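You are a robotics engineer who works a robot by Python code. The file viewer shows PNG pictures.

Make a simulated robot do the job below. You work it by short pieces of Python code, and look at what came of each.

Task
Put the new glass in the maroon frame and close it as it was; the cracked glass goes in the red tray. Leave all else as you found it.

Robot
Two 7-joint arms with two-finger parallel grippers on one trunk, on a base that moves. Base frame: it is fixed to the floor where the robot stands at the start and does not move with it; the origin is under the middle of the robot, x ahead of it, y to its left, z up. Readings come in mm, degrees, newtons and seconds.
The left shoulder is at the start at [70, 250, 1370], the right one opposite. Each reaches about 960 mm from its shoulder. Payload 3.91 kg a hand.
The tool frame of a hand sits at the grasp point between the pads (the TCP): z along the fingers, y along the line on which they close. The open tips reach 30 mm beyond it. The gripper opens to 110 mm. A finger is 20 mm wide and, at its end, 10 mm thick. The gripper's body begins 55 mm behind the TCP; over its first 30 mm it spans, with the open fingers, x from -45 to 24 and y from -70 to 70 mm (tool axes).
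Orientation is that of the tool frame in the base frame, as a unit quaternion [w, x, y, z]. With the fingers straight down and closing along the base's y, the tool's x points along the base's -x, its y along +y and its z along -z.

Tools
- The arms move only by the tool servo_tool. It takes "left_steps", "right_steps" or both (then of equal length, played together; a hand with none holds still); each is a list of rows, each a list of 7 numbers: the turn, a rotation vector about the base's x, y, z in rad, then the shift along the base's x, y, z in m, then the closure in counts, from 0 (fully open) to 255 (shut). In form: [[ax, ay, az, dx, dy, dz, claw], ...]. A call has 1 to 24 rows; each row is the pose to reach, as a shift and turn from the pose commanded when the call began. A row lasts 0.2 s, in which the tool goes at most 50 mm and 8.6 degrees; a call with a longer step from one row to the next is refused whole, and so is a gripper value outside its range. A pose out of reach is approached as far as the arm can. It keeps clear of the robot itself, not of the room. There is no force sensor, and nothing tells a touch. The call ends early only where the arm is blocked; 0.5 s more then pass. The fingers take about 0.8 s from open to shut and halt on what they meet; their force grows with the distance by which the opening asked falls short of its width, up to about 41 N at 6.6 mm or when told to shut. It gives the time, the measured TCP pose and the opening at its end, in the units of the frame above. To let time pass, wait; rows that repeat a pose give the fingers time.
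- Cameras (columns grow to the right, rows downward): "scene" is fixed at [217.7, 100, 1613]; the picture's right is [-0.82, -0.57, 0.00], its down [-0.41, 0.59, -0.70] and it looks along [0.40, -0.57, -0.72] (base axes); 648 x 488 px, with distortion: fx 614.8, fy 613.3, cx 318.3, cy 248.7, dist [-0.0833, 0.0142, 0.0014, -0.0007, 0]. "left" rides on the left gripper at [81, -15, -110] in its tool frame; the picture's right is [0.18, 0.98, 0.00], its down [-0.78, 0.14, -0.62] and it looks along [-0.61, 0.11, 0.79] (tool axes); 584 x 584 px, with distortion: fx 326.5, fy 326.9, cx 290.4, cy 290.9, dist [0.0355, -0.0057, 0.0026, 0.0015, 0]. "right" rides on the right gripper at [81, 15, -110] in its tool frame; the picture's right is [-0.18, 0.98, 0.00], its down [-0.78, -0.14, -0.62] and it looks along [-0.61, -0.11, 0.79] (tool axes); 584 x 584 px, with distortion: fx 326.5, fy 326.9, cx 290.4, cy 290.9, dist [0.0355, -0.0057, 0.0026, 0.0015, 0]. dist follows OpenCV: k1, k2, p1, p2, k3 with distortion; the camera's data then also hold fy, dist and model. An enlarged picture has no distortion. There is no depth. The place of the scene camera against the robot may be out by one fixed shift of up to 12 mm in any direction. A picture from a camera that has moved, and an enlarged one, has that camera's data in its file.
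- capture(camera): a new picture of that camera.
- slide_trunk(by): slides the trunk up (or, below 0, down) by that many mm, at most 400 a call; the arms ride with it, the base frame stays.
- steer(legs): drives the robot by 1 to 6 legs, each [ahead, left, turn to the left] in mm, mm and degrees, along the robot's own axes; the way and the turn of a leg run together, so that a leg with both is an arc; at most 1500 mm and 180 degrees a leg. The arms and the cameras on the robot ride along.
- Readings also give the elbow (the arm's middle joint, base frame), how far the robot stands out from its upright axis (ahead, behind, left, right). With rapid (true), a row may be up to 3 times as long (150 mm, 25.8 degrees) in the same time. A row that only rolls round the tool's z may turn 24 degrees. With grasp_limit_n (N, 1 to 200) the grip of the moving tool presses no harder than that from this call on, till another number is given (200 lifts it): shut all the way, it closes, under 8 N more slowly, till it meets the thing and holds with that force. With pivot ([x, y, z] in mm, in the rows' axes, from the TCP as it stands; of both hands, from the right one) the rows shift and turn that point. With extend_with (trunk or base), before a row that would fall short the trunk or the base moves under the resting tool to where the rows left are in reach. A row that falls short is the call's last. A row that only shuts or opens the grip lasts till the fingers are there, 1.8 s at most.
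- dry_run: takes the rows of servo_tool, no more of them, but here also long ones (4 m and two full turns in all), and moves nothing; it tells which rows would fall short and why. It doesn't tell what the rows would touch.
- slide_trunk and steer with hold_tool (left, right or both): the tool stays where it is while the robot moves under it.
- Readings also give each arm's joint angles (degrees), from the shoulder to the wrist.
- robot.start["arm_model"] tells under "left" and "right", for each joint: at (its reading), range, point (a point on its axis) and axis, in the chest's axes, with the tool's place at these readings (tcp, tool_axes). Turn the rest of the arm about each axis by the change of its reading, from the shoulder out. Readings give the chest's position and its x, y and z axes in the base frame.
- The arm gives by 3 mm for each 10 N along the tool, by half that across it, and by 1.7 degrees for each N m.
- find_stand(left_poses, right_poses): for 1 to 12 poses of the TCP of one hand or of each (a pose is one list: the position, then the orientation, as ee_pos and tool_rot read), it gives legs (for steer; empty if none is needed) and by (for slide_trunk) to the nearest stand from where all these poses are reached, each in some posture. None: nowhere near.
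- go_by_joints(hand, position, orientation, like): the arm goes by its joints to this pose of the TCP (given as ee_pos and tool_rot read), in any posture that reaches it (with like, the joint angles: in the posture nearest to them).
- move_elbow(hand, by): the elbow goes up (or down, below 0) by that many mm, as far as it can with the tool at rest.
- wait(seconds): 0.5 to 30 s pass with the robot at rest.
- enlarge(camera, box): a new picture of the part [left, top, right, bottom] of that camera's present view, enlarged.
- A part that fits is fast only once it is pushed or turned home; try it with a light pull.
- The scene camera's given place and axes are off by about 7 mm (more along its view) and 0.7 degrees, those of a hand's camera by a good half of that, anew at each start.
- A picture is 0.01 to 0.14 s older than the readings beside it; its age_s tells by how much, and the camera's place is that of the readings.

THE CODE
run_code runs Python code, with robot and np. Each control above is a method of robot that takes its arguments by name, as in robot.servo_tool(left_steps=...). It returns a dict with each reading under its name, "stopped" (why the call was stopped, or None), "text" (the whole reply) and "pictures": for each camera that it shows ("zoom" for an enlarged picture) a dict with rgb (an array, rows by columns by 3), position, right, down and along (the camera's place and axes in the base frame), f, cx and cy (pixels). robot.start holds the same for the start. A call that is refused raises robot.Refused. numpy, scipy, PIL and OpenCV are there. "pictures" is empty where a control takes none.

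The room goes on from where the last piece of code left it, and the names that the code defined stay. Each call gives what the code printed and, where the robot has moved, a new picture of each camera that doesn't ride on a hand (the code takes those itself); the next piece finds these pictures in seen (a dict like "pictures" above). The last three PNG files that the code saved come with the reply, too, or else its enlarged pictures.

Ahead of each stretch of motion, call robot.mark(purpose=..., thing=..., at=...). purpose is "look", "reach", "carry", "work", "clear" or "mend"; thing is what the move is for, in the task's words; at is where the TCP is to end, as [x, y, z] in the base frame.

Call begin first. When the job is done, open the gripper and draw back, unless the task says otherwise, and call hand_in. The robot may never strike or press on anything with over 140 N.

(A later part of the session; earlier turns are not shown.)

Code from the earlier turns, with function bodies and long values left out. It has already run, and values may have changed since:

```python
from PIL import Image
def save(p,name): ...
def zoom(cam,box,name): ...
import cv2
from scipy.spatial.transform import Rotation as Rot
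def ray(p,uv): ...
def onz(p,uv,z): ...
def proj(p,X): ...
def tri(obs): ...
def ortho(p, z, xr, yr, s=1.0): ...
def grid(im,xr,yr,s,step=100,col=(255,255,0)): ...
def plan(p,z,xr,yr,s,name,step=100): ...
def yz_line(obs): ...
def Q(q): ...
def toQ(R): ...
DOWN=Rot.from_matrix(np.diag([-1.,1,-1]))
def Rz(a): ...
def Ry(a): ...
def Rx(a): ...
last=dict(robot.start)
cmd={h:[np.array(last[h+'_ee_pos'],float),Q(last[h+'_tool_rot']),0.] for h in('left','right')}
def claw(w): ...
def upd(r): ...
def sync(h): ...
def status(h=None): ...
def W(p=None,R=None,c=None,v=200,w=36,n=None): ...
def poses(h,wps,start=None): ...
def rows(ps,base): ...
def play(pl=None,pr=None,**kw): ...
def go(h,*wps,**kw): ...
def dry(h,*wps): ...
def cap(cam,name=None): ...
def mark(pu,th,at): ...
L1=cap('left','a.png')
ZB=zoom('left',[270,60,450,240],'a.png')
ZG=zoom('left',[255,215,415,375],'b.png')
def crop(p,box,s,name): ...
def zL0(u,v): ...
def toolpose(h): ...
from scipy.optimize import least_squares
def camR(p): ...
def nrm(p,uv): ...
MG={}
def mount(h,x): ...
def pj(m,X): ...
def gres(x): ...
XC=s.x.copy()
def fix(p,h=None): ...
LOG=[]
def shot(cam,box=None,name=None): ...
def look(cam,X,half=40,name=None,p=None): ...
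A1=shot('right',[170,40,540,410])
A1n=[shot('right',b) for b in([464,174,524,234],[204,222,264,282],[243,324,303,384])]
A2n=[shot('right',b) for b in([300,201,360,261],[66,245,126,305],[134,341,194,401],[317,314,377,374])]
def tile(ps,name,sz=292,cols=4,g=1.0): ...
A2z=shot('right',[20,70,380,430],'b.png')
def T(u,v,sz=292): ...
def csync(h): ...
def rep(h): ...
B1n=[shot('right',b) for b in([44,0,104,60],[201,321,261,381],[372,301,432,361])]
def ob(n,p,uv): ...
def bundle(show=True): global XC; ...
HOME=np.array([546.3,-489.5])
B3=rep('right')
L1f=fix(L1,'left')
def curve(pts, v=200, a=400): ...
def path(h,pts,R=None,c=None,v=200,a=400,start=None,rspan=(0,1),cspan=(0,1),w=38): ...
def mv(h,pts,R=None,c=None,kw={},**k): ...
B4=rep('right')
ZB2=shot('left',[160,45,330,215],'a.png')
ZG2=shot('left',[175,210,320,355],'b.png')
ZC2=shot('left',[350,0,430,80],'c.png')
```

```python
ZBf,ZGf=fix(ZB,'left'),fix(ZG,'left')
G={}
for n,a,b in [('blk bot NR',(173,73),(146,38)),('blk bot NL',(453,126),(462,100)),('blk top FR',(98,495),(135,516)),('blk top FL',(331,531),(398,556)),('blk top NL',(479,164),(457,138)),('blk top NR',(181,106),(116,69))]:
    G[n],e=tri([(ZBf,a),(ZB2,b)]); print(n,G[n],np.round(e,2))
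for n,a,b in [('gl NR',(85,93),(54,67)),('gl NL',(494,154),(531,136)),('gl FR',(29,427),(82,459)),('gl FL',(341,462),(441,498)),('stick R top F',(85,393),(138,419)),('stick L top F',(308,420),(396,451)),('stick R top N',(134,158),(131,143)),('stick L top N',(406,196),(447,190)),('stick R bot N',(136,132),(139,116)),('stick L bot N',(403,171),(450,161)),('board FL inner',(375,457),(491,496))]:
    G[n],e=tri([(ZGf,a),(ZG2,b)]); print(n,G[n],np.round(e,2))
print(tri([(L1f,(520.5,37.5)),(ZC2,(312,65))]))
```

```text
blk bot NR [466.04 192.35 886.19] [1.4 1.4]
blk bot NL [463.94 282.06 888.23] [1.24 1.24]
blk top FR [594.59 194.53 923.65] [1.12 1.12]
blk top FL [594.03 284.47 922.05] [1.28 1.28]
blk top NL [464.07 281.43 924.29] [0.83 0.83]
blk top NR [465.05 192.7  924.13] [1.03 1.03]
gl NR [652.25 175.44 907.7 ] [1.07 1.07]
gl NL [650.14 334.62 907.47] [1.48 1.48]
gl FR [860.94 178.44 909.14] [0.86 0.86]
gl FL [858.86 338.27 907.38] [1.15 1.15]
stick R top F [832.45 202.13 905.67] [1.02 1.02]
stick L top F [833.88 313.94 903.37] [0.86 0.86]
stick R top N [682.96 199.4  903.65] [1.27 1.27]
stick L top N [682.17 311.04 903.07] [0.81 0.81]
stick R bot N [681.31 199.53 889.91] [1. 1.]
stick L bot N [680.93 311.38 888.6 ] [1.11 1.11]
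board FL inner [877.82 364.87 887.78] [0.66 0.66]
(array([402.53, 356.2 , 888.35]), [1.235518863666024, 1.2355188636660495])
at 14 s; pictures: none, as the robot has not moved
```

```python
go('right',W((509,-39,939.5),v=25))
B5=rep('right'); save(B5,'a.png')
L3=shot('left',[0,90,160,250],'b.png')
for l in LOG: print(l)
```

```text
right cam [508.31 -35.93 947.1 ] cam-cmd [-0.69  3.07  7.6 ] read-cmd [0.4 3.7 9. ] rot [0.22 0.05 0.22] w 5.1 j [29.4, 27.3, -46.1, 104.8, 40.6, -104.0, 139.4] t 14.9
('right', array([ 435.9, -425. , 1042.2]), array([ 437.64, -425.96, 1043.35]), array([ 435.9, -425. , 1042.2]), array([-1.74, -0.96, -1.16]))
('left', array([ 468.3,  282.1, 1170. ]), array([ 469.08,  280.87, 1170.25]), array([ 468.3,  282.1, 1170. ]), array([-0.81, -1.22, -0.14]))
('right', array([ 435.9, -425. , 1042.2]), array([ 437.64, -425.96, 1043.35]), array([ 435.9, -425. , 1042.2]), array([-1.74, -0.96, -1.16]))
('right', array([ 541.7, -486.1,  985.9]), array([ 541.86, -486.26,  986.61]), array([ 543.8, -489.7,  985. ]), array([-0.17,  0.16, -0.71]))
('right', array([ 541.7, -486.1,  985.9]), array([ 541.86, -486.26,  986.61]), array([ 543.8, -489.7,  985. ]), array([-0.17,  0.16, -0.71]))
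('right', array([ 546.4, -489. ,  934.9]), array([ 546.86, -488.53,  934.15]), array([ 546.3, -489.5,  936. ]), array([0.46, 0.47, 0.75]))
('right', array([ 539.9, -473.8,  975.6]), array([ 540.51, -476.24,  975.73]), array([ 540.3, -477.5,  975. ]), array([-2.45,  0.55, -0.15]))
('right', array([506.8, -35.3, 956.1]), array([506.18, -34.81, 957.01]), array([508., -38., 954.]), array([ 0.49, -0.62, -0.91]))
('left', array([ 468.4,  287.2, 1169.7]), array([ 469.22,  287.23, 1169.54]), array([ 469.08,  280.87, 1170.25]), array([-0.78,  0.04,  0.28]))
('right', array([509.4, -35.3, 948.5]), array([508.31, -35.93, 947.1 ]), array([509. , -39. , 939.5]), array([-0.64, -1.09,  1.4 ]))
at 15 s; pictures: scene, a.png, b.png
```

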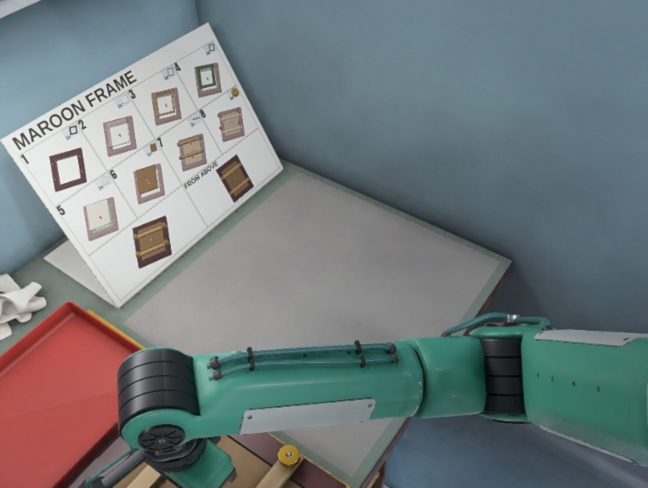

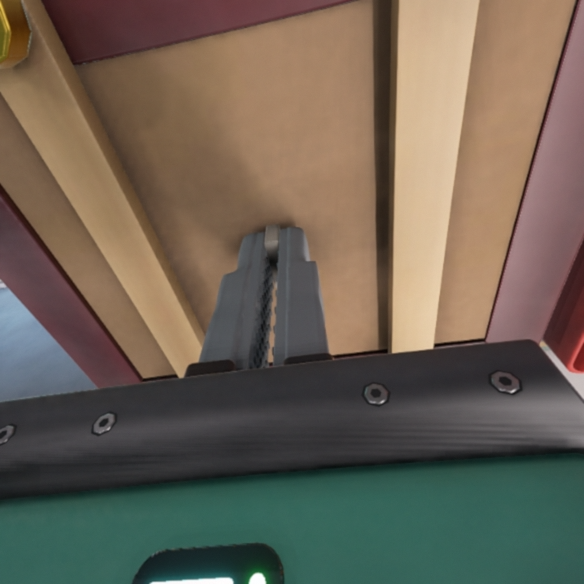

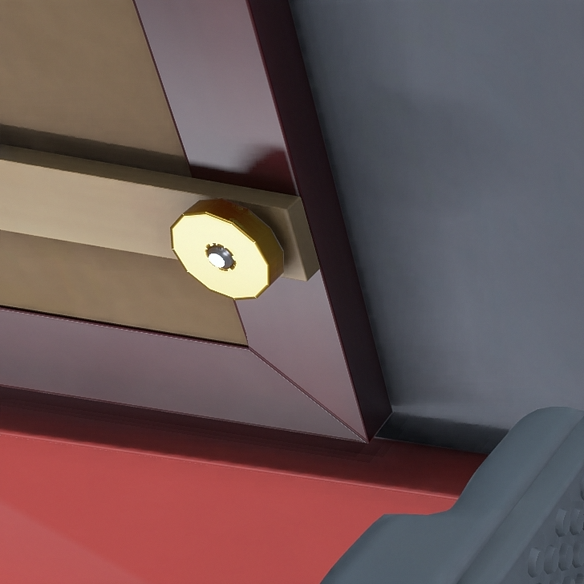

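```python
def vz(p,uv,xy):
    o,v=ray(p,uv); t=np.dot(np.array(xy)-o[:2],v[:2])/np.dot(v[:2],v[:2]); X=o+t*v; return X[2],np.linalg.norm(X[:2]-xy)
q=fix(B1n[2]); tipz=927.7
c=onz(q,T(977,218,389),tipz)
zt=vz(q,T(978,200,389),c[:2]); print('nut top',zt)
for uv in [(980,115),(1040,119),(1082,146),(1099,190),(1080,235),(1032,270),(970,286),(923,130)]:
    X=onz(q,T(*uv,389),zt[0]); print(X-c,np.linalg.norm((X-c)[:2]))
X=onz(q,T(980,115,389),zt[0]); print('nut bottom',vz(q,T(960,58,389),X[:2]))
X=onz(q,T(1040,119,389),zt[0]); print('nut bottom',vz(q,T(1018,63,389),X[:2]))
print('stud dia',np.linalg.norm(onz(q,T(945,205,389),zt[0])-onz(q,T(1004,203,389),zt[0])))
a1,a2=fix(A1),fix(A2z)
for n,a,b in [('c NL',(557,56),(510,70)),('c NR',(27,176),(23,184)),('i NL',(468,154),(452,161)),('i NR',(114,228),(121,232)),('c NL bot',(532,52),(504,64))]:
    print(n,tri([(a1,a),(a2,b)]))
a1,a2=fix(A1n[0]),fix(A2n[0])
print('stud',tri([(a1,T(151,164)),(a2,T(151,457))]))
print('bar top corner',tri([(a1,T(219,33)),(a2,T(228,331))]),'bar bottom corner',tri([(a1,T(191,13)),(a2,T(222,309))]))
print('bar top far corner',onz(a2,T(240,454),912))
a1,a2=fix(A1n[1]),fix(A2n[1])
print('stud',tri([(a1,T(435,163)),(a2,T(430,454))]))
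print('bar top corner',tri([(a1,T(342,78)),(a2,T(356,368))]),'bar bottom corner',tri([(a1,T(351,51)),(a2,T(380,341))]))
```

```text
nut top (np.float64(925.370379119608), np.float64(0.7277207265975153))
[ 0.2  12.66 -2.33] 12.66635136260997
[ 6.29 11.18 -2.33] 12.830904213124597
[10.86  6.64 -2.33] 12.731620054559144
[13.18 -0.17 -2.33] 13.184673510511399
[11.8  -6.81 -2.33] 13.62109968122221
[  7.11 -11.62  -2.33] 13.621303874089769
[  0.59 -13.21  -2.33] 13.224963900429698
[-5.46 11.39 -2.33] 12.635154087298611
nut bottom (np.float64(916.7042365574979), np.float64(0.2055681271371268))
nut bottom (np.float64(916.8426487193659), np.float64(0.14415010589129132))
stud dia 6.181140560266172
c NL (array([ 408.38, -384.35,  904.04]), [0.08864619974166986, 0.08864619974165358])
c NR (array([ 414.74, -602.71,  904.57]), [0.40130989542146844, 0.4013098954213801])
i NL (array([ 439.68, -412.73,  902.86]), [0.17841788494324118, 0.17841788494325592])
i NR (array([ 443.27, -571.05,  905.94]), [0.30219110307604535, 0.3021911030761761])
c NL bot (array([ 408.66, -385.  ,  886.59]), [0.3842286054287289, 0.3842286054286477])
stud (array([ 482.45, -396.83,  927.14]), [0.05153688659098402, 0.05153688659109813])
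bar top corner (array([ 471.43, -382.25,  911.7 ]), [0.006173511312671363, 0.00617351131258377]) bar bottom corner (array([ 471.5 , -382.01,  903.19]), [0.04925981510731455, 0.04925981510713428])
bar top far corner [ 492.81 -381.89  912.  ]
stud (array([ 487.17, -586.94,  927.69]), [0.1865697255907844, 0.18656972559090082])
bar top corner (array([ 476.96, -601.73,  913.29]), [0.2770161342222637, 0.27701613422211263]) bar bottom corner (array([ 476.61, -601.58,  904.99]), [0.12659940459238317, 0.126599404592363])
at 15 s; pictures: none, as the robot has not moved
```

```python
def avgpose(p):
    return (p['cp']+p['tp'])/2, Rot.from_rotvec((p['tR']*p['cR'].inv()).as_rotvec()/2)*p['cR']
def fix(p,h=None):
    h=h or p.get('cam')
    if h=='scene' or h is None: return p
    q=dict(p); g=p.get('given') or (np.array(p['position'],float),camR(p)); q['given']=g; q['cam']=h
    tR=g[1]*MG[h][1].inv(); tp=g[0]-tR.apply(MG[h][0])
    if 'tp' in p and np.linalg.norm(p['tp']-tp)<5:
        tp=(tp+p['tp'])/2; tR=Rot.from_rotvec((p['tR']*tR.inv()).as_rotvec()*.4)*tR
    m=mount(h,XC[0:6] if h=='left' else XC[6:12])
    R=(tR*m[1]).as_matrix(); q['position']=tp+tR.apply(m[0]); q['right'],q['down'],q['along']=R.T
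    q['cp'],q['cR']=tp,tR
    return q
def yawof(R): 
    x=R.apply([0,1,0]); return np.degrees(np.arctan2(-x[0],x[1]))
def roll(h,pts,dyaw,c=None,start=None,R0=None,w=41,**k):
    # path with a roll about base z of any size (and a tilt change to R0-based pose)
    p0,Rs,c0=start or cmd[h]; v=k.pop('v',200);a=k.pop('a',400); rs=k.pop('rspan',(0,1)); cs=k.pop('cspan',(0,1))
    c=c0 if c is None else c; R0=Rs if R0 is None else R0; rv=(R0*Rs.inv()).as_rotvec()
    while True:
        X,f=curve([p0]+list(pts),v,a); n=len(X); t=np.arange(1,n+1)/n
        tr=np.clip((t-rs[0])/(rs[1]-rs[0]),0,1); tc=np.clip((t-cs[0])/(cs[1]-cs[0]),0,1)
        if np.hypot(dyaw,np.degrees(np.linalg.norm(rv)))*np.max(np.diff(np.r_[0,tr]))<=w*.2: break
        v*=.95;a*=.92
    return [(X[i],Rz(dyaw*tr[i])*Rot.from_rotvec(rv*tr[i])*Rs,c0+(c-c0)*tc[i]) for i in range(n)]
mark('clear','maroon frame',(508,-36,990))
go('right',W((509,-39,945),c=claw(22),n=2))
csync('right');csync('left')
FC=np.array([508.8,-35.7]); SX,SY=61.85,95.0
STUD={'NL':(-SX,SY),'FL':(SX,SY),'NR':(-SX,-SY),'FR':(SX,-SY)}
nl=FC+STUD['NL'];fr=FC+STUD['FR']
pr=roll('right',[(*cmd['right'][0][:2],992),(*fr,992),(*fr,985)],-17.5,claw(44),cspan=(.3,1),v=120)
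pl=roll('left',[(*nl,1060),(*nl,985)],-205,claw(44),R0=DOWN)
print(len(pl),len(pr))
mark('reach','nuts of the maroon frame',(*fr,985))
play(pl,pr)
C1={h:rep(h) for h in cmd}; status()
save(C1['left'],'a.png');save(C1['right'],'b.png')
```

```text
26 8
left cam [444.71  57.2  985.9 ] cam-cmd [-2.24 -2.1   0.9 ] read-cmd [-2.65 -1.3   1.3 ] rot [-0.12  0.21  0.28] w 43.9 j [73.0, 10.7, -101.4, 101.3, 70.4, -79.4, -110.8] t 23.7
right cam [ 568.26 -131.2   983.77] cam-cmd [-2.39 -0.5  -1.23] read-cmd [-2.45  0.1  -2.  ] rot [ 0.25 -0.21  0.02] w 44.0 j [32.1, 32.2, -36.0, 99.0, 44.9, -105.4, 144.1] t 23.7
left pos [444.3, 58.0, 986.3] err [-2.65 -1.3   1.3 ] roterr [-0.17  0.27  0.29] w 43.9 j [73.0, 10.7, -101.4, 101.3, 70.4, -79.4, -110.8] elb [449.3, 427.6, 1251.4]
right pos [568.2, -130.6, 983.0] err [-2.45  0.1  -2.  ] roterr [ 0.2  -0.16  0.  ] w 44.0 j [32.1, 32.2, -36.0, 99.0, 44.9, -105.4, 144.1] elb [267.1, -336.6, 1088.0]
t 23.7 stopped None out [629.0, 290.0, 367.0, 541.0] chest [5.3, 116.4, 1370.9]
at 24 s; pictures: scene, a.png, b.png
```

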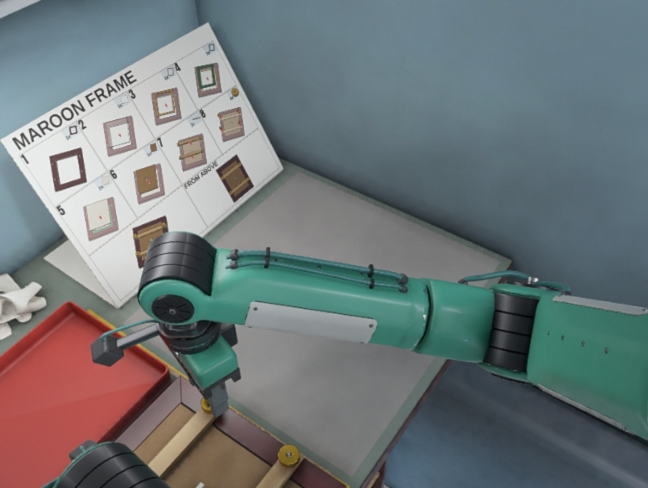

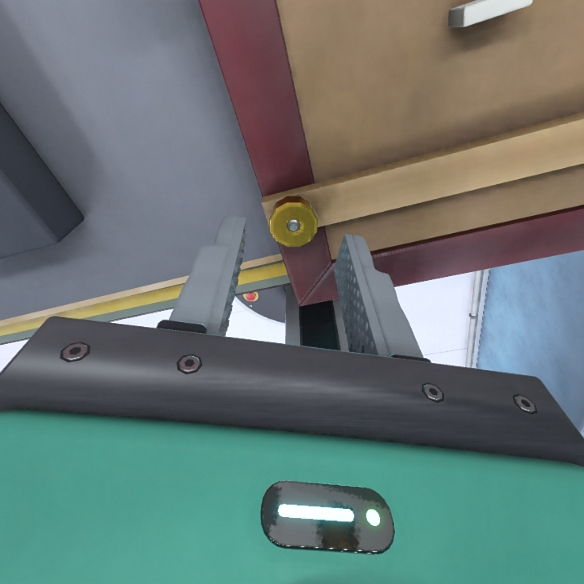

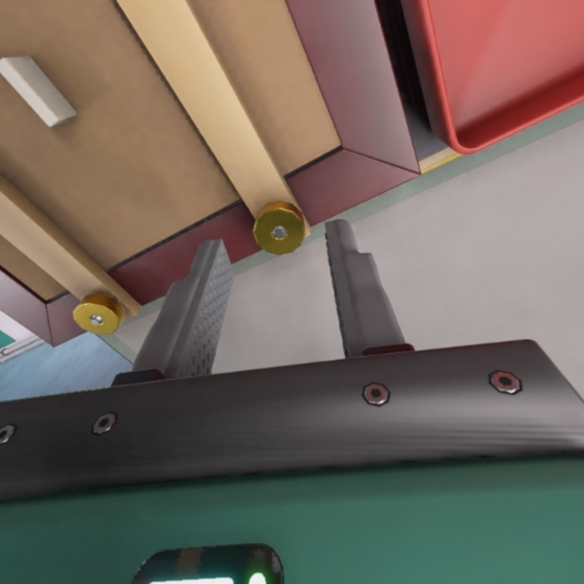

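```python
from scipy.ndimage import map_coordinates, gaussian_filter
def fit_edges(pics,model,x0,rad=(14,8,4),step=1.0,prior=None,name=None,mask=None,thr=3,sig=1.2):
    x=np.array(x0,float); ims=[np.stack([gaussian_filter(p['rgb'][...,k].astype(float),sig) for k in range(3)]) for p in pics]
    def samples(x,cnt=None):
        segs=model(x); cnt=cnt or [max(2,int(np.linalg.norm(np.subtract(b,a))/step)) for a,b in segs]
        Pp=np.vstack([np.array(a)+np.outer((np.arange(n)+.5)/n,np.subtract(b,a)) for (a,b),n in zip(segs,cnt)])
        D=np.vstack([np.tile(np.subtract(b,a)/np.linalg.norm(np.subtract(b,a)),(n,1)) for (a,b),n in zip(segs,cnt)])
        return Pp,D,cnt
    for r in rad:
        Pp,D,cnt=samples(x); data=[]
        for p,im in zip(pics,ims):
            u=proj(p,Pp); t=proj(p,Pp+.1*D)-u; t/=np.linalg.norm(t,axis=1)[:,None]; nn=np.c_[-t[:,1],t[:,0]]
            H,Wd=im.shape[1:]; ok=(u[:,0]>r+2)&(u[:,0]<Wd-r-3)&(u[:,1]>r+2)&(u[:,1]<H-r-3)&((Pp-p['position'])@p['along']>10)
            if mask: ok&=mask(p,Pp)
            idx=np.where(ok)[0]; s=np.arange(-r-1,r+1.01,.5)
            if not len(idx): data.append((idx,None,None)); continue
            C=u[idx,None]+s[None,:,None]*nn[idx,None]
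            pr=np.stack([map_coordinates(im[k],[C[...,1],C[...,0]],order=1) for k in range(3)],-1)
            g=np.linalg.norm(pr[:,2:]-pr[:,:-2],axis=-1); j=np.clip(g.argmax(1),1,g.shape[1]-2); a=np.arange(len(j))
            den=g[a,j-1]-2*g[a,j]+g[a,j+1]; off=np.where(den<-1e-6,.5*(g[a,j-1]-g[a,j+1])/np.minimum(den,-1e-6),0).clip(-1,1)
            good=g[a,j]>thr; sp=s[1:-1][j]+off*.5
            data.append((idx[good],(u[idx]+sp[:,None]*nn[idx])[good],nn[idx][good]))
        def res(x):
            Pp,_,_=samples(x,cnt); out=[]
            for p,(idx,tg,nn) in zip(pics,data):
                if len(idx): out+=list(((proj(p,Pp[idx])-tg)*nn).sum(1))
            if prior: out+=list(prior(x))
            return np.array(out)
        s_=least_squares(res,x,loss='cauchy',f_scale=max(.7,r/6)); x=s_.x
    if name:
        out=[]
        for p,(idx,tg,nn) in zip(pics,data):
            im=p['rgb'].copy()
            Pp,_,_=samples(x,cnt)
            if len(idx):
                for q in proj(p,Pp[idx]): cv2.circle(im,(int(round(q[0])),int(round(q[1]))),1,(0,255,255),-1)
            out.append(im)
        Image.fromarray(np.hstack(out)).save(name)
    return x,float(np.median(np.abs(s_.fun))),len(s_.fun)
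def gon(cx,cy,z,r,ph,sh=.15):
    a=np.radians(ph+30*np.arange(13)); V=np.c_[cx+r*np.cos(a),cy+r*np.sin(a),np.full(13,z)]
    return [(V[i]+sh*(V[i+1]-V[i]),V[i+1]-sh*(V[i+1]-V[i])) for i in range(12)]
def find_nut(h,xy,z,name=None,p=None,half=42,mask=None):
    p=p or shot(h); zp=look(h,(*xy,z),half,None,p)
    # coarse centre: bright/grey stud or hole inside the yellow disc
    s=6.;xr=(xy[0]-22,xy[0]+22);yr=(xy[1]-22,xy[1]+22); o=ortho(zp,z,xr,yr,s); hsv=cv2.cvtColor(o,cv2.COLOR_RGB2HSV)
    m=((hsv[...,0]>20)&(hsv[...,0]<36)&(hsv[...,1]>110)).astype('f')
    k=np.zeros((169,169),'f');cv2.circle(k,(84,84),76,1,-1);cv2.circle(k,(84,84),22,-2,-1)
    c=cv2.filter2D(m,-1,k,borderType=cv2.BORDER_CONSTANT); i,j=np.unravel_index(c.argmax(),c.shape); c0=(xr[1]-i/s,yr[1]-j/s)
    best=None
    for ph in(0,10,20):
        r=fit_edges([zp],lambda x:gon(x[0],x[1],z,x[2],x[3]),[*c0,13.1,ph],rad=(12,6,4),step=.5,mask=mask)
        if best is None or r[1]<best[1]: best=r
    x,e,n=fit_edges([zp],lambda x:gon(x[0],x[1],z,x[2],x[3]),best[0],rad=(4,),step=.5,name=name,mask=mask)
    loc=p['cR'].inv().apply(np.r_[x[:2],z]-p['cp'])
    print(h,'nut',x[:2],'r %.2f ph %.1f e %.2f'%(x[2],x[3]%30,e),'rel',x[:2]-p['cp'][:2],'tool',loc)
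    return x,p
nL,pL=find_nut('left',nl,939,'a.png'); nR,pR=find_nut('right',fr,939,'b.png')
```

```text
left nut [445.2   56.19] r 12.60 ph 0.4 e 1.00 rel [ 0.49 -1.01] tool [ 0.98  0.55 46.9 ]
right nut [ 569.07 -130.57] r 12.61 ph 0.8 e 0.94 rel [0.81 0.63] tool [ 0.47  0.54 44.78]
at 24 s; pictures: a.png, b.png
```

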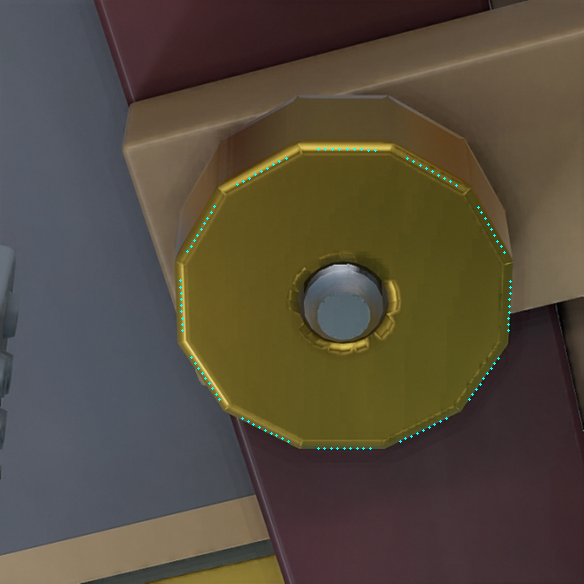

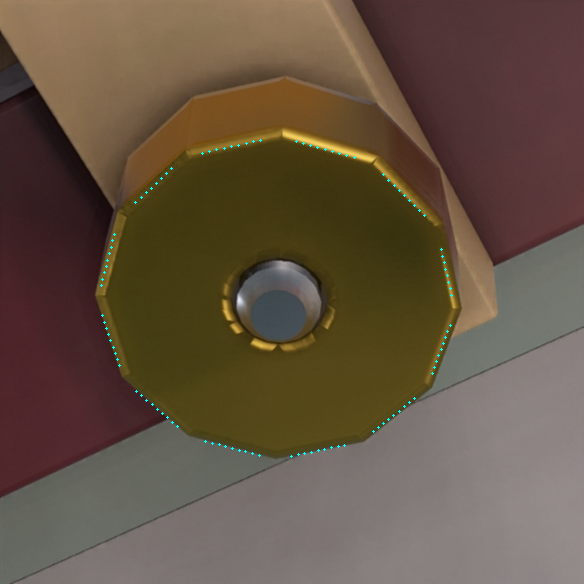

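```python
def setcmd(h,p): cmd[h][0]=p['cp'].copy(); cmd[h][1]=p['cR']
setcmd('left',pL);setcmd('right',pR)
YAW={'left':-225.,'right':-105.}
mark('reach','nuts of the maroon frame',(*nR[:2],958.5))
play(path('left',[(*nL[:2],958.5)],Rz(-225)*DOWN,claw(36),v=60,a=200),path('right',[(*nR[:2],958.5)],Rz(-105)*DOWN,claw(36),v=60,a=200))
def twist(h,d,dz=0,c=None,step=20,start=None):
    p,R,c0=start or cmd[h]; n=int(np.ceil(abs(d)/step)); c=c0 if c is None else c
    return [(p+np.array([0,0,dz*i/n]),Rz(d*i/n)*R,c) for i in range(1,n+1)]
def rows(ps,base):
    return [[*map(float,(R*base[1].inv()).as_rotvec()),*map(float,(p-base[0])/1000),float(round(c))] for p,R,c in ps]
r=robot.dry_run(left_steps=rows(twist('left',300),cmd['left']),right_steps=rows(twist('right',300),cmd['right'])); print(r['text'])
pL=rep('left');pR=rep('right')
def nomask(p,X): 
    t=p['cR'].inv().apply(X-p['cp']); return (np.abs(t[:,1])<p['w']/2-4)
nL2,_=find_nut('left',nL[:2],939,'a.png',pL,50,nomask); nR2,_=find_nut('right',nR[:2],939,'b.png',pR,50,nomask)
```

```text
left hand would fall short: row 10, 11, 12, 13, 14, 15 (row 10: joint 7 at its end (1 is at the shoulder); short by 0.0 mm and 113.0 degrees; another posture of the arm reaches the last pose; with extend_with the robot looks for a place from which the rows are in reach)
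right hand would fall short: row 9, 10, 11, 12, 13, 14, 15 (row 9: joint 6, 7 at its end (1 is at the shoulder); short by 2.0 mm and 122.0 degrees; another posture of the arm reaches the last pose; with extend_with the robot looks for a place from which the rows are in reach)
left cam [446.31  56.44 958.66] cam-cmd [1.11 0.25 0.16] read-cmd [0.9  0.91 0.2 ] rot [ 0.13  0.03 -0.16] w 35.8 j [72.8, 9.5, -104.9, 98.8, 69.6, -75.9, -131.0] t 25.0
right cam [ 570.85 -130.46  958.08] cam-cmd [ 1.79  0.11 -0.42] read-cmd [ 1.83  0.37 -0.7 ] rot [-0.41  0.03 -0.15] w 35.8 j [31.5, 31.7, -37.7, 96.6, 43.1, -102.8, 141.3] t 25.0
left nut [446.01  56.37] r 12.30 ph 0.2 e 0.39 rel [-0.3  -0.07] tool [-0.12  0.28 19.66]
right nut [ 570.39 -130.6 ] r 12.73 ph 0.4 e 0.33 rel [-0.46 -0.14] tool [-0.13 -0.44 19.08]
at 25 s; pictures: scene, a.png, b.png
```

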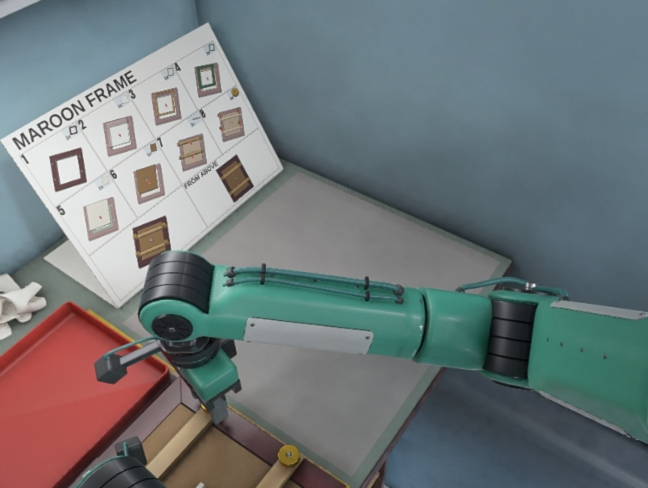

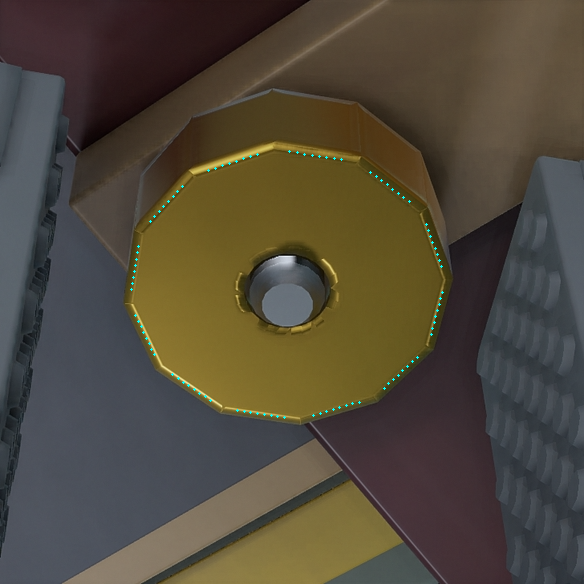

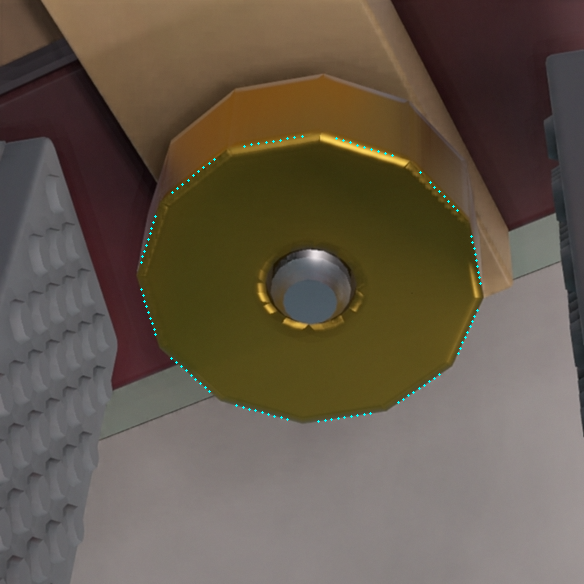

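```python
def rows(ps,base):
    out=[];prev=np.zeros(3)
    for p,R,c in ps:
        rv=(R*base[1].inv()).as_rotvec(); a=np.linalg.norm(rv)
        if a>1e-6:
            rv=min([rv/a*(a+2*np.pi*k) for k in(-2,-1,0,1)],key=lambda v:np.linalg.norm(v-prev))
        prev=rv; out.append([*map(float,rv),*map(float,(p-base[0])/1000),float(round(c))])
    return out
r=robot.dry_run(left_steps=rows(twist('left',300),cmd['left']),right_steps=rows(twist('right',300),cmd['right'])); print(r['text'])
```

```text
every row is in reach
at 25 s; pictures: scene
```

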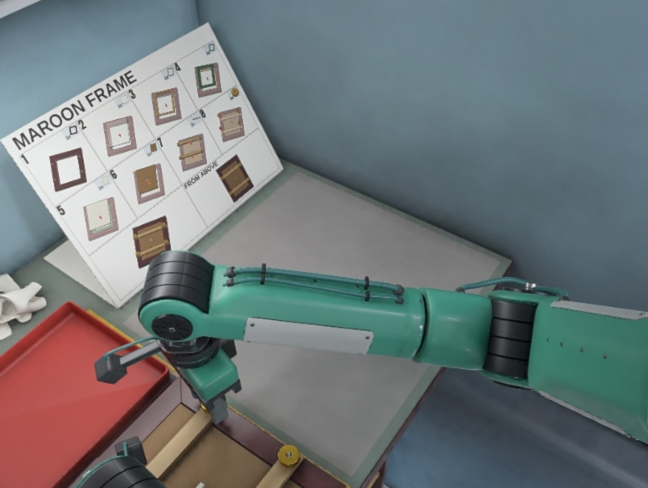

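```python
def hold(h,c,n=1): return [(cmd[h][0].copy(),cmd[h][1],c)]*n
mark('work','nuts of the maroon frame',(*nR[:2],958.5))
play(hold('left',255),hold('right',255))
print(last['left_gripper_width'],last['right_gripper_width'])
def nutpics(name,half=55):
    ps=[]
    for h in('left','right'):
        p=rep(h); ps.append(look(h,p['cp']+p['cR'].apply([0,0,22]),half,None,p))
    tile(ps,name,584,2); return ps
N0=nutpics('a.png')
play(twist('left',90,step=10),twist('right',90,step=10))
N1=nutpics('b.png'); status()
```

```text
24.9 23.9
left cam [446.21  56.41 958.83] cam-cmd [1.   0.22 0.33] read-cmd [0.8  0.91 0.4 ] rot [ 0.12  0.06 -0.16] w 24.9 j [72.8, 9.6, -104.9, 98.8, 69.7, -75.9, -131.1] t 25.5
right cam [ 569.45 -129.84  958.07] cam-cmd [ 0.39  0.73 -0.43] read-cmd [-0.17  1.67  0.1 ] rot [-0.3  -0.02 -0.1 ] w 23.9 j [31.4, 31.7, -37.7, 96.7, 43.2, -102.8, 141.4] t 25.5
left cam [446.3   56.45 959.62] cam-cmd [1.1  0.26 1.12] read-cmd [0.7  0.91 1.2 ] rot [0.19 0.07 0.05] w 24.9 j [63.2, 11.2, -94.3, 98.9, 62.2, -85.4, -45.1] t 27.7
right cam [ 570.87 -130.61  958.19] cam-cmd [ 1.8  -0.05 -0.31] read-cmd [ 1.23 -0.23 -0.8 ] rot [-0.05 -0.06  0.02] w 22.9 j [40.9, 39.5, -53.7, 96.6, 54.3, -93.7, 58.9] t 27.7
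left pos [445.9, 57.1, 959.7] err [0.7  0.91 1.2 ] roterr [0.21 0.09 0.03] w 24.9 j [63.2, 11.2, -94.3, 98.9, 62.2, -85.4, -45.1] elb [421.5, 424.0, 1190.8]
right pos [570.3, -130.8, 957.7] err [ 1.23 -0.23 -0.8 ] roterr [0.   0.   0.07] w 22.9 j [40.9, 39.5, -53.7, 96.6, 54.3, -93.7, 58.9] elb [288.6, -372.5, 1136.7]
t 27.7 stopped None out [625.0, 290.0, 365.0, 580.0] chest [5.2, 116.7, 1371.0]
at 28 s; pictures: scene, a.png, b.png
```

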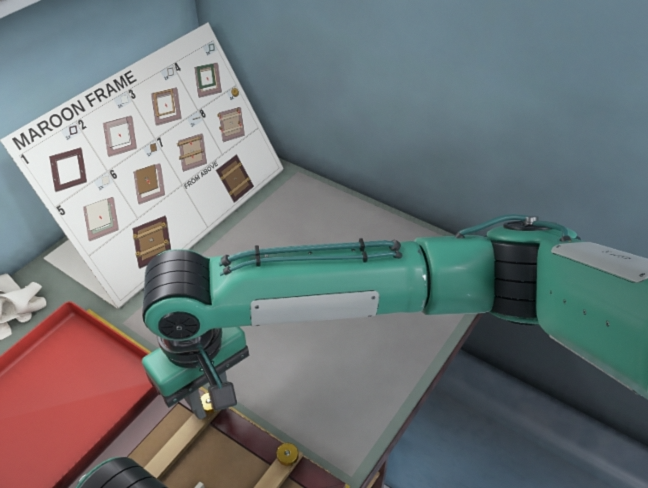

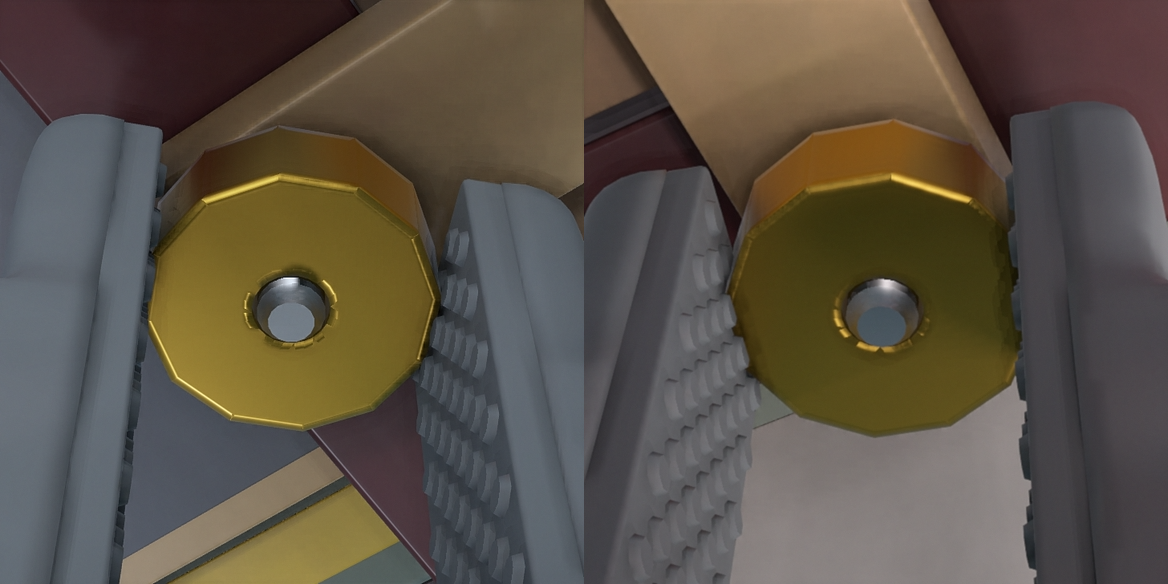

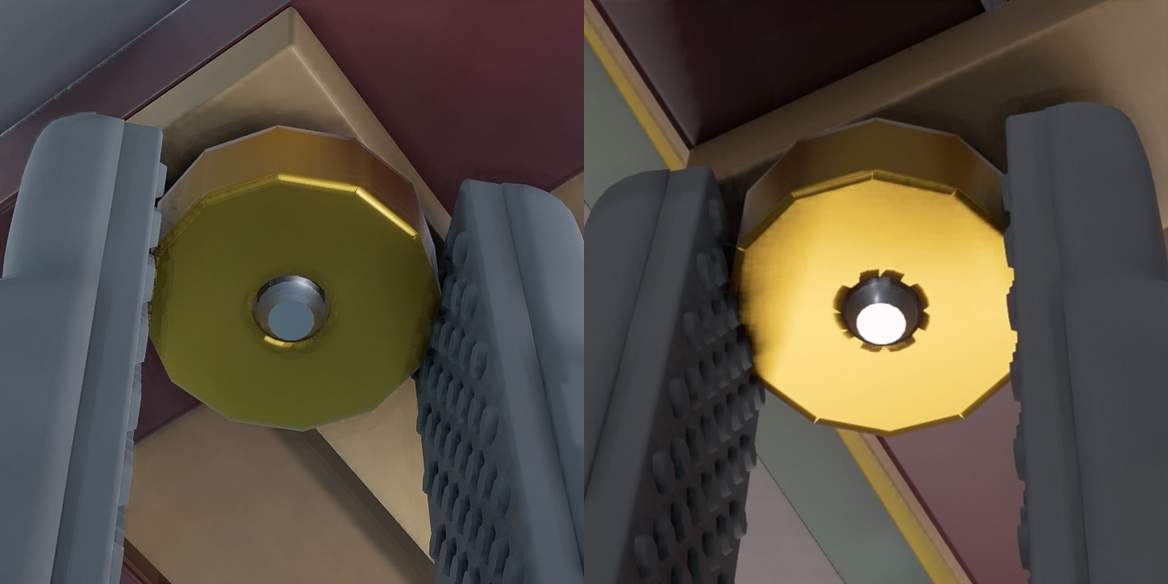

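```python
play(twist('left',210,step=21),twist('right',210,step=21))
N2=nutpics('b.png'); status()
```

```text
left cam [446.37  56.76 959.64] cam-cmd [1.17 0.57 1.14] read-cmd [1.5  0.81 1.8 ] rot [-0.03  0.02  0.13] w 24.9 j [30.7, 3.0, -57.7, 99.1, 29.3, -111.3, 139.9] t 30.2
right cam [ 572.17 -129.82  958.86] cam-cmd [3.1  0.75 0.36] read-cmd [ 3.13  1.07 -0.5 ] rot [-0.07 -0.09  0.22] w 22.9 j [60.3, 45.3, -81.7, 96.4, 67.5, -79.4, -143.4] t 30.2
left pos [446.7, 57.0, 960.3] err [1.5  0.81 1.8 ] roterr [-0.07  0.09  0.05] w 24.9 j [30.7, 3.0, -57.7, 99.1, 29.3, -111.3, 139.9] elb [282.0, 371.9, 1033.5]
right pos [572.2, -129.5, 958.0] err [ 3.13  1.07 -0.5 ] roterr [-0.1  -0.13  0.17] w 22.9 j [60.3, 45.3, -81.7, 96.4, 67.5, -79.4, -143.4] elb [324.7, -402.4, 1224.6]
t 30.2 stopped None out [678.0, 290.0, 327.0, 599.0] chest [5.3, 116.1, 1370.8]
at 30 s; pictures: scene, b.png
```

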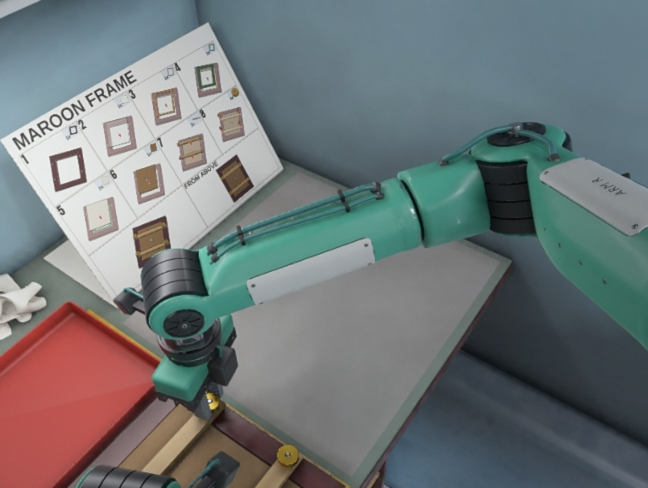

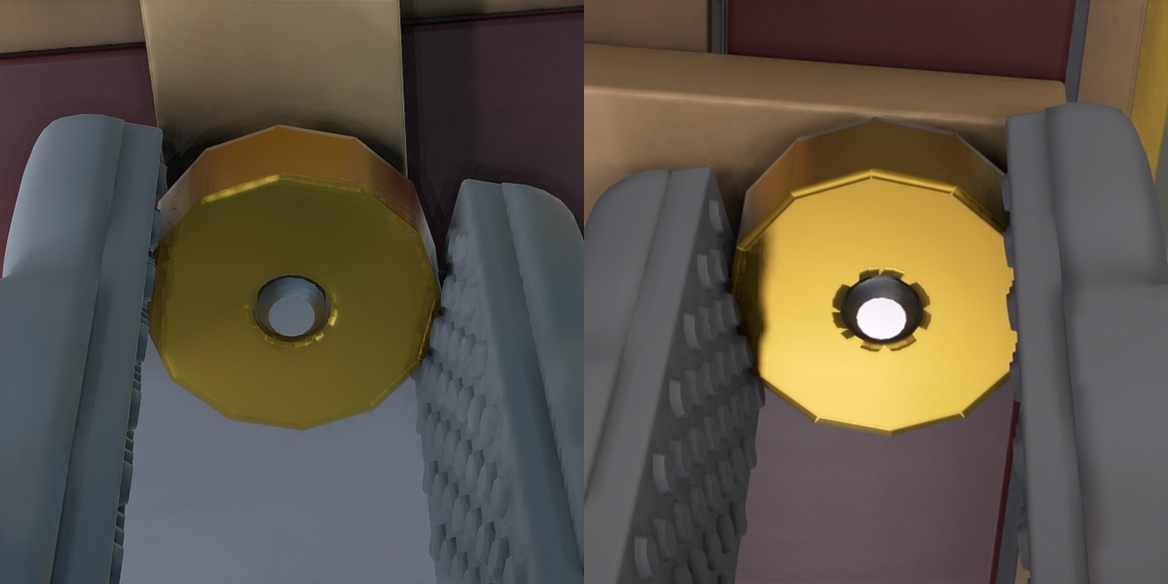

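```python
a,b=twist('left',30,3,step=7.5),twist('right',30,3,step=7.5)
r=robot.dry_run(left_steps=rows(a,cmd['left']),right_steps=rows(b,cmd['right'])); print(r['text'])
if r['text'].startswith('every'):
    play(a,b); N3=nutpics('b.png')
```

```text
every row is in reach
left cam [445.46  56.21 960.33] cam-cmd [ 0.26  0.01 -1.17] read-cmd [ 0.5   0.61 -1.2 ] rot [ 0.02  0.14 -0.43] w 24.9 j [25.6, -0.8, -51.7, 99.1, 21.3, -114.5, 162.8] t 31.3
right cam [ 570.89 -131.23  960.7 ] cam-cmd [ 1.82 -0.67 -0.8 ] read-cmd [ 1.13 -0.23 -1.2 ] rot [-0.44  0.05 -0.24] w 22.9 j [63.7, 45.6, -86.2, 96.9, 69.2, -77.7, -171.7] t 31.3
at 31 s; pictures: scene, b.png
```

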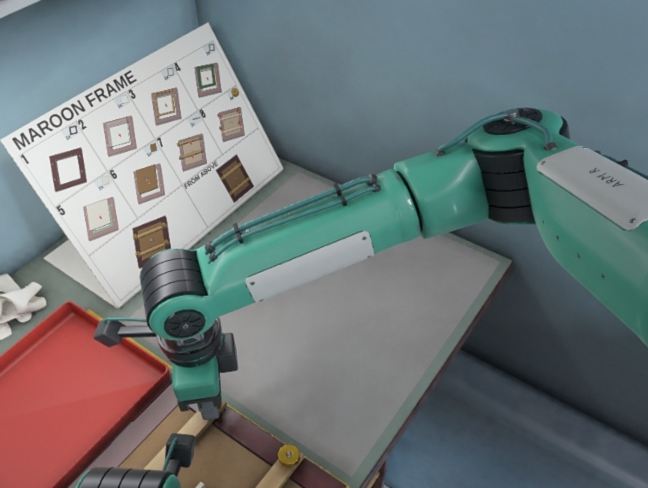

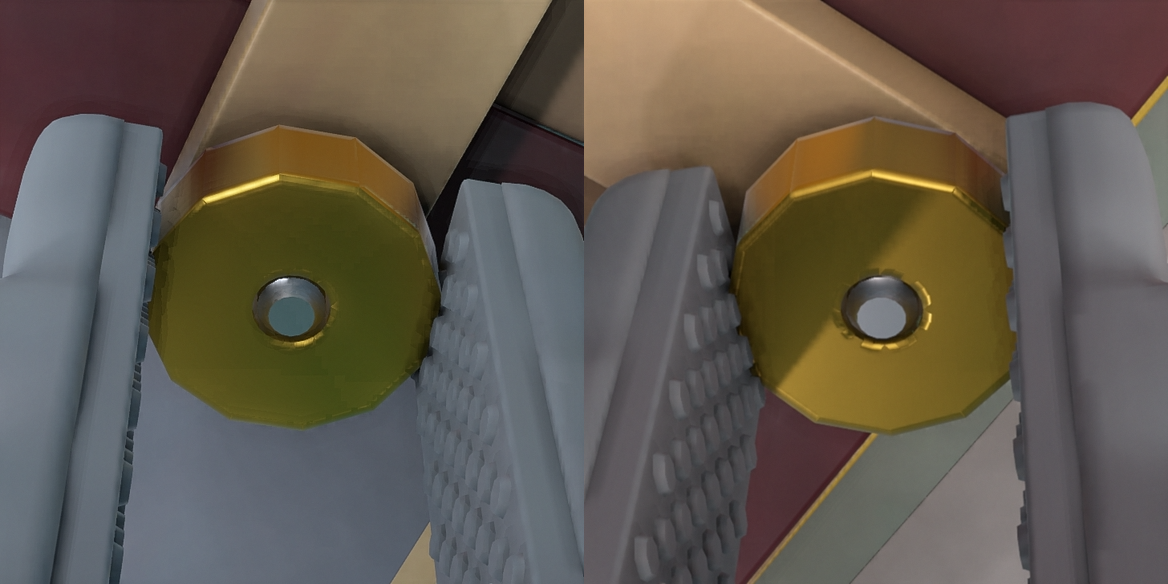

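```python
def seq(h,*steps):
    st=cmd[h]; out=[]
    for f in steps:
        ps=f(h,st); out+=ps; st=out[-1]
    return out
def s_claw(c,n=1): return lambda h,st:[(st[0].copy(),st[1],c)]*n
def s_tw(d,dz=0,step=22): return lambda h,st:twist(h,d,dz,step=step,start=st)
def both(*steps,**kw): return play(seq('left',*steps),seq('right',*steps),**kw)
both(s_claw(claw(36)),s_tw(-330,-1.9))
both(s_claw(255),s_tw(330,3.0))
N4=nutpics('b.png')
```

```text
left cam [446.47  58.74 960.64] cam-cmd [ 1.26  2.55 -1.96] read-cmd [ 1.6   3.21 -3.6 ] rot [0.15 0.11 0.04] w 23.5 j [27.9, 1.4, -54.6, 99.4, 25.3, -113.0, 166.2] t 39.1
right cam [ 571.08 -131.2   960.49] cam-cmd [ 2.01 -0.63 -2.11] read-cmd [ 0.53 -0.73 -2.7 ] rot [-0.35  0.3   0.12] w 23.1 j [63.7, 45.5, -86.4, 96.8, 69.4, -77.6, -172.0] t 39.1
at 39 s; pictures: scene, b.png
```

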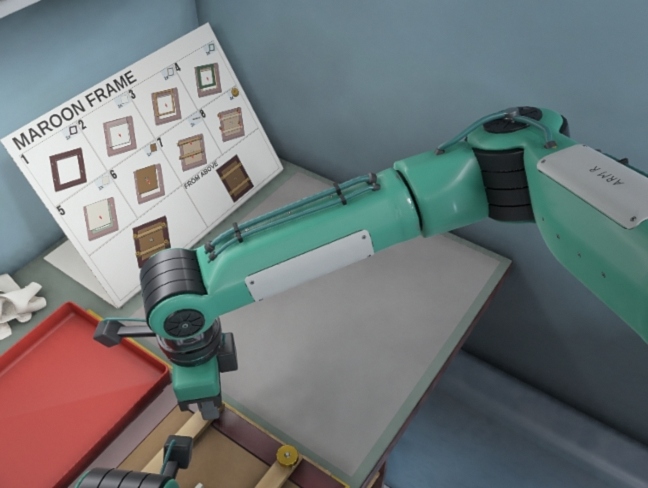

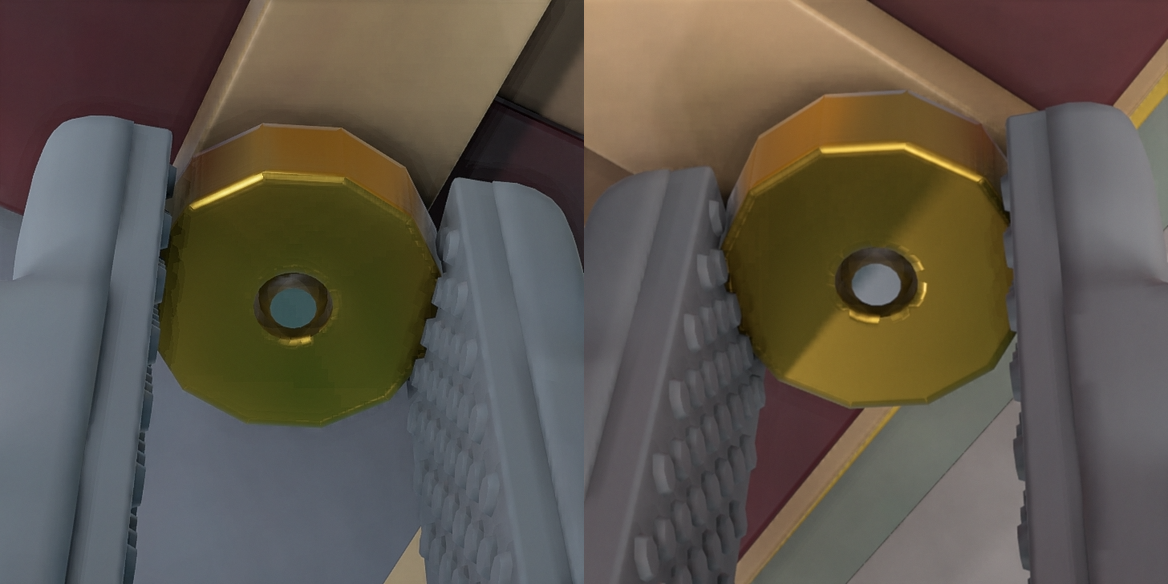

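```python
def nut_rel(h,z,name=None,quiet=False):
    p=shot(h); x,_=find_nut(h,p['cp'][:2],z,name,p,52,nomask)
    return x,p
def regrip(znut,back=-330,dz=-1.9,zt=19.3):
    both(s_claw(claw(36)),s_tw(back,dz))
    P={}
    for h in cmd:
        x,p=nut_rel(h,znut,h+'.png'); d=np.r_[x[:2]-p['cp'][:2],0]
        if np.linalg.norm(d)>4: raise RuntimeError('nut far off')
        if np.linalg.norm(d)<.6: d*=0
        P[h]=[(cmd[h][0]+d,cmd[h][1],claw(32)),(cmd[h][0]+d,cmd[h][1],255)]
    play(P['left'],P['right'])
regrip(941.2)
both(s_tw(330,3.0))
N5=nutpics('b.png')
```

```text
left nut [446.75  57.28] r 12.30 ph 6.5 e 0.30 rel [0.48 0.8 ] tool [-0.18 -0.78 19.72]
right nut [ 572.09 -129.29] r 12.72 ph 23.5 e 0.20 rel [1.98 1.  ] tool [ 1.56  1.71 18.7 ]
left cam [446.57  57.83 962.  ] cam-cmd [ 0.89  0.83 -1.7 ] read-cmd [-0.18  1.11 -2.3 ] rot [-0.03  0.06 -0.21] w 23.1 j [30.4, 2.8, -57.0, 99.5, 28.7, -112.1, 168.9] t 47.9
right cam [ 572.7  -127.76  962.29] cam-cmd [ 1.65  1.81 -1.41] read-cmd [ 1.35  2.37 -1.4 ] rot [-0.44  0.34 -0.05] w 24.4 j [64.2, 45.1, -86.5, 96.4, 69.7, -77.9, -171.9] t 47.9
at 48 s; pictures: scene, left.png, right.png, b.png
```

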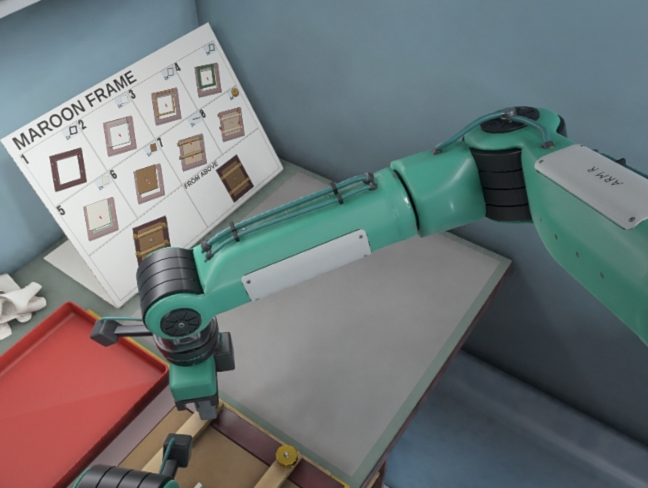

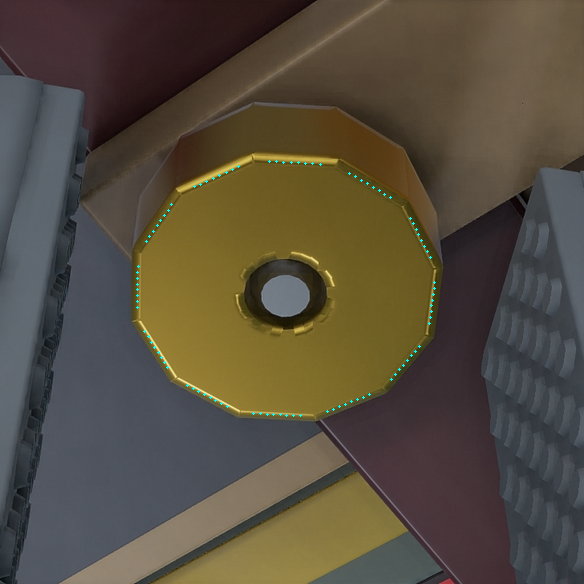

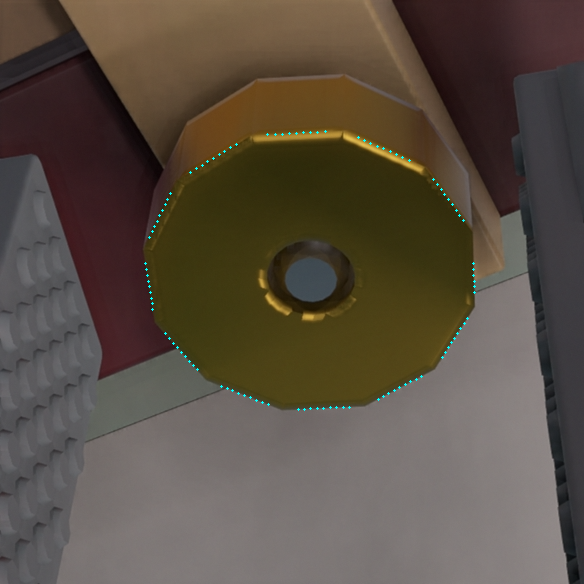

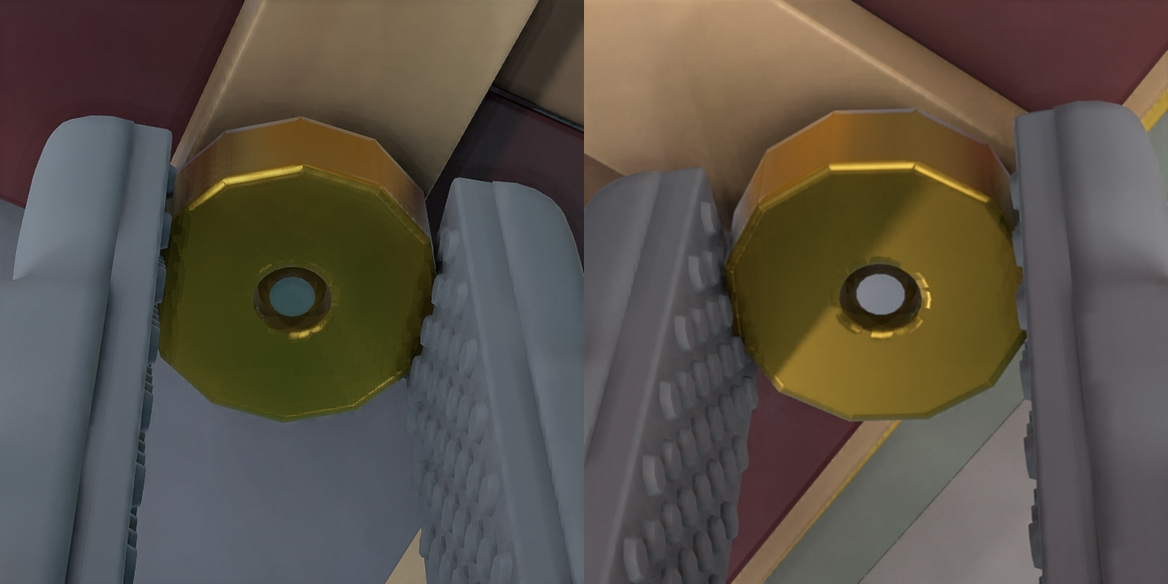

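```python
def regrip(znut,back=-330,dz=-2.0,show=False):
    both(s_claw(claw(36)),s_tw(back,dz))
    P={}
    for h in cmd:
        x,p=nut_rel(h,znut,h+'.png' if show else None); d=np.r_[x[:2]-p['cp'][:2],0]
        if np.linalg.norm(d)>4: raise RuntimeError('nut far off')
        if np.linalg.norm(d)<.7: d*=0
        P[h]=[(cmd[h][0]+d,cmd[h][1],claw(31)),(cmd[h][0]+d,cmd[h][1],255)]
    play(P['left'],P['right'])
regrip(941.8,dz=-2.3)
both(s_tw(330,3.2))
N6=nutpics('b.png')
```

```text
left nut [447.44  56.95] r 12.24 ph 21.5 e 0.20 rel [ 1.72 -0.51] tool [ 1.49 -0.8  19.38]
right nut [ 573.01 -127.66] r 12.82 ph 21.5 e 0.16 rel [-0.03  0.61] tool [ 0.66 -0.11 20.62]
left cam [448.75  59.75 963.01] cam-cmd [ 1.34  3.27 -1.59] read-cmd [ 0.99  3.42 -1.8 ] rot [ 0.22  0.03 -0.07] w 23.2 j [31.2, 3.2, -57.7, 99.2, 29.7, -111.8, 169.8] t 56.1
right cam [ 573.08 -130.01  962.33] cam-cmd [ 2.03 -0.43 -2.27] read-cmd [ 2.05  0.07 -2.2 ] rot [-0.4   0.25  0.2 ] w 24.6 j [64.5, 45.3, -87.0, 96.4, 70.0, -77.5, -172.2] t 56.1
at 56 s; pictures: scene, b.png
```

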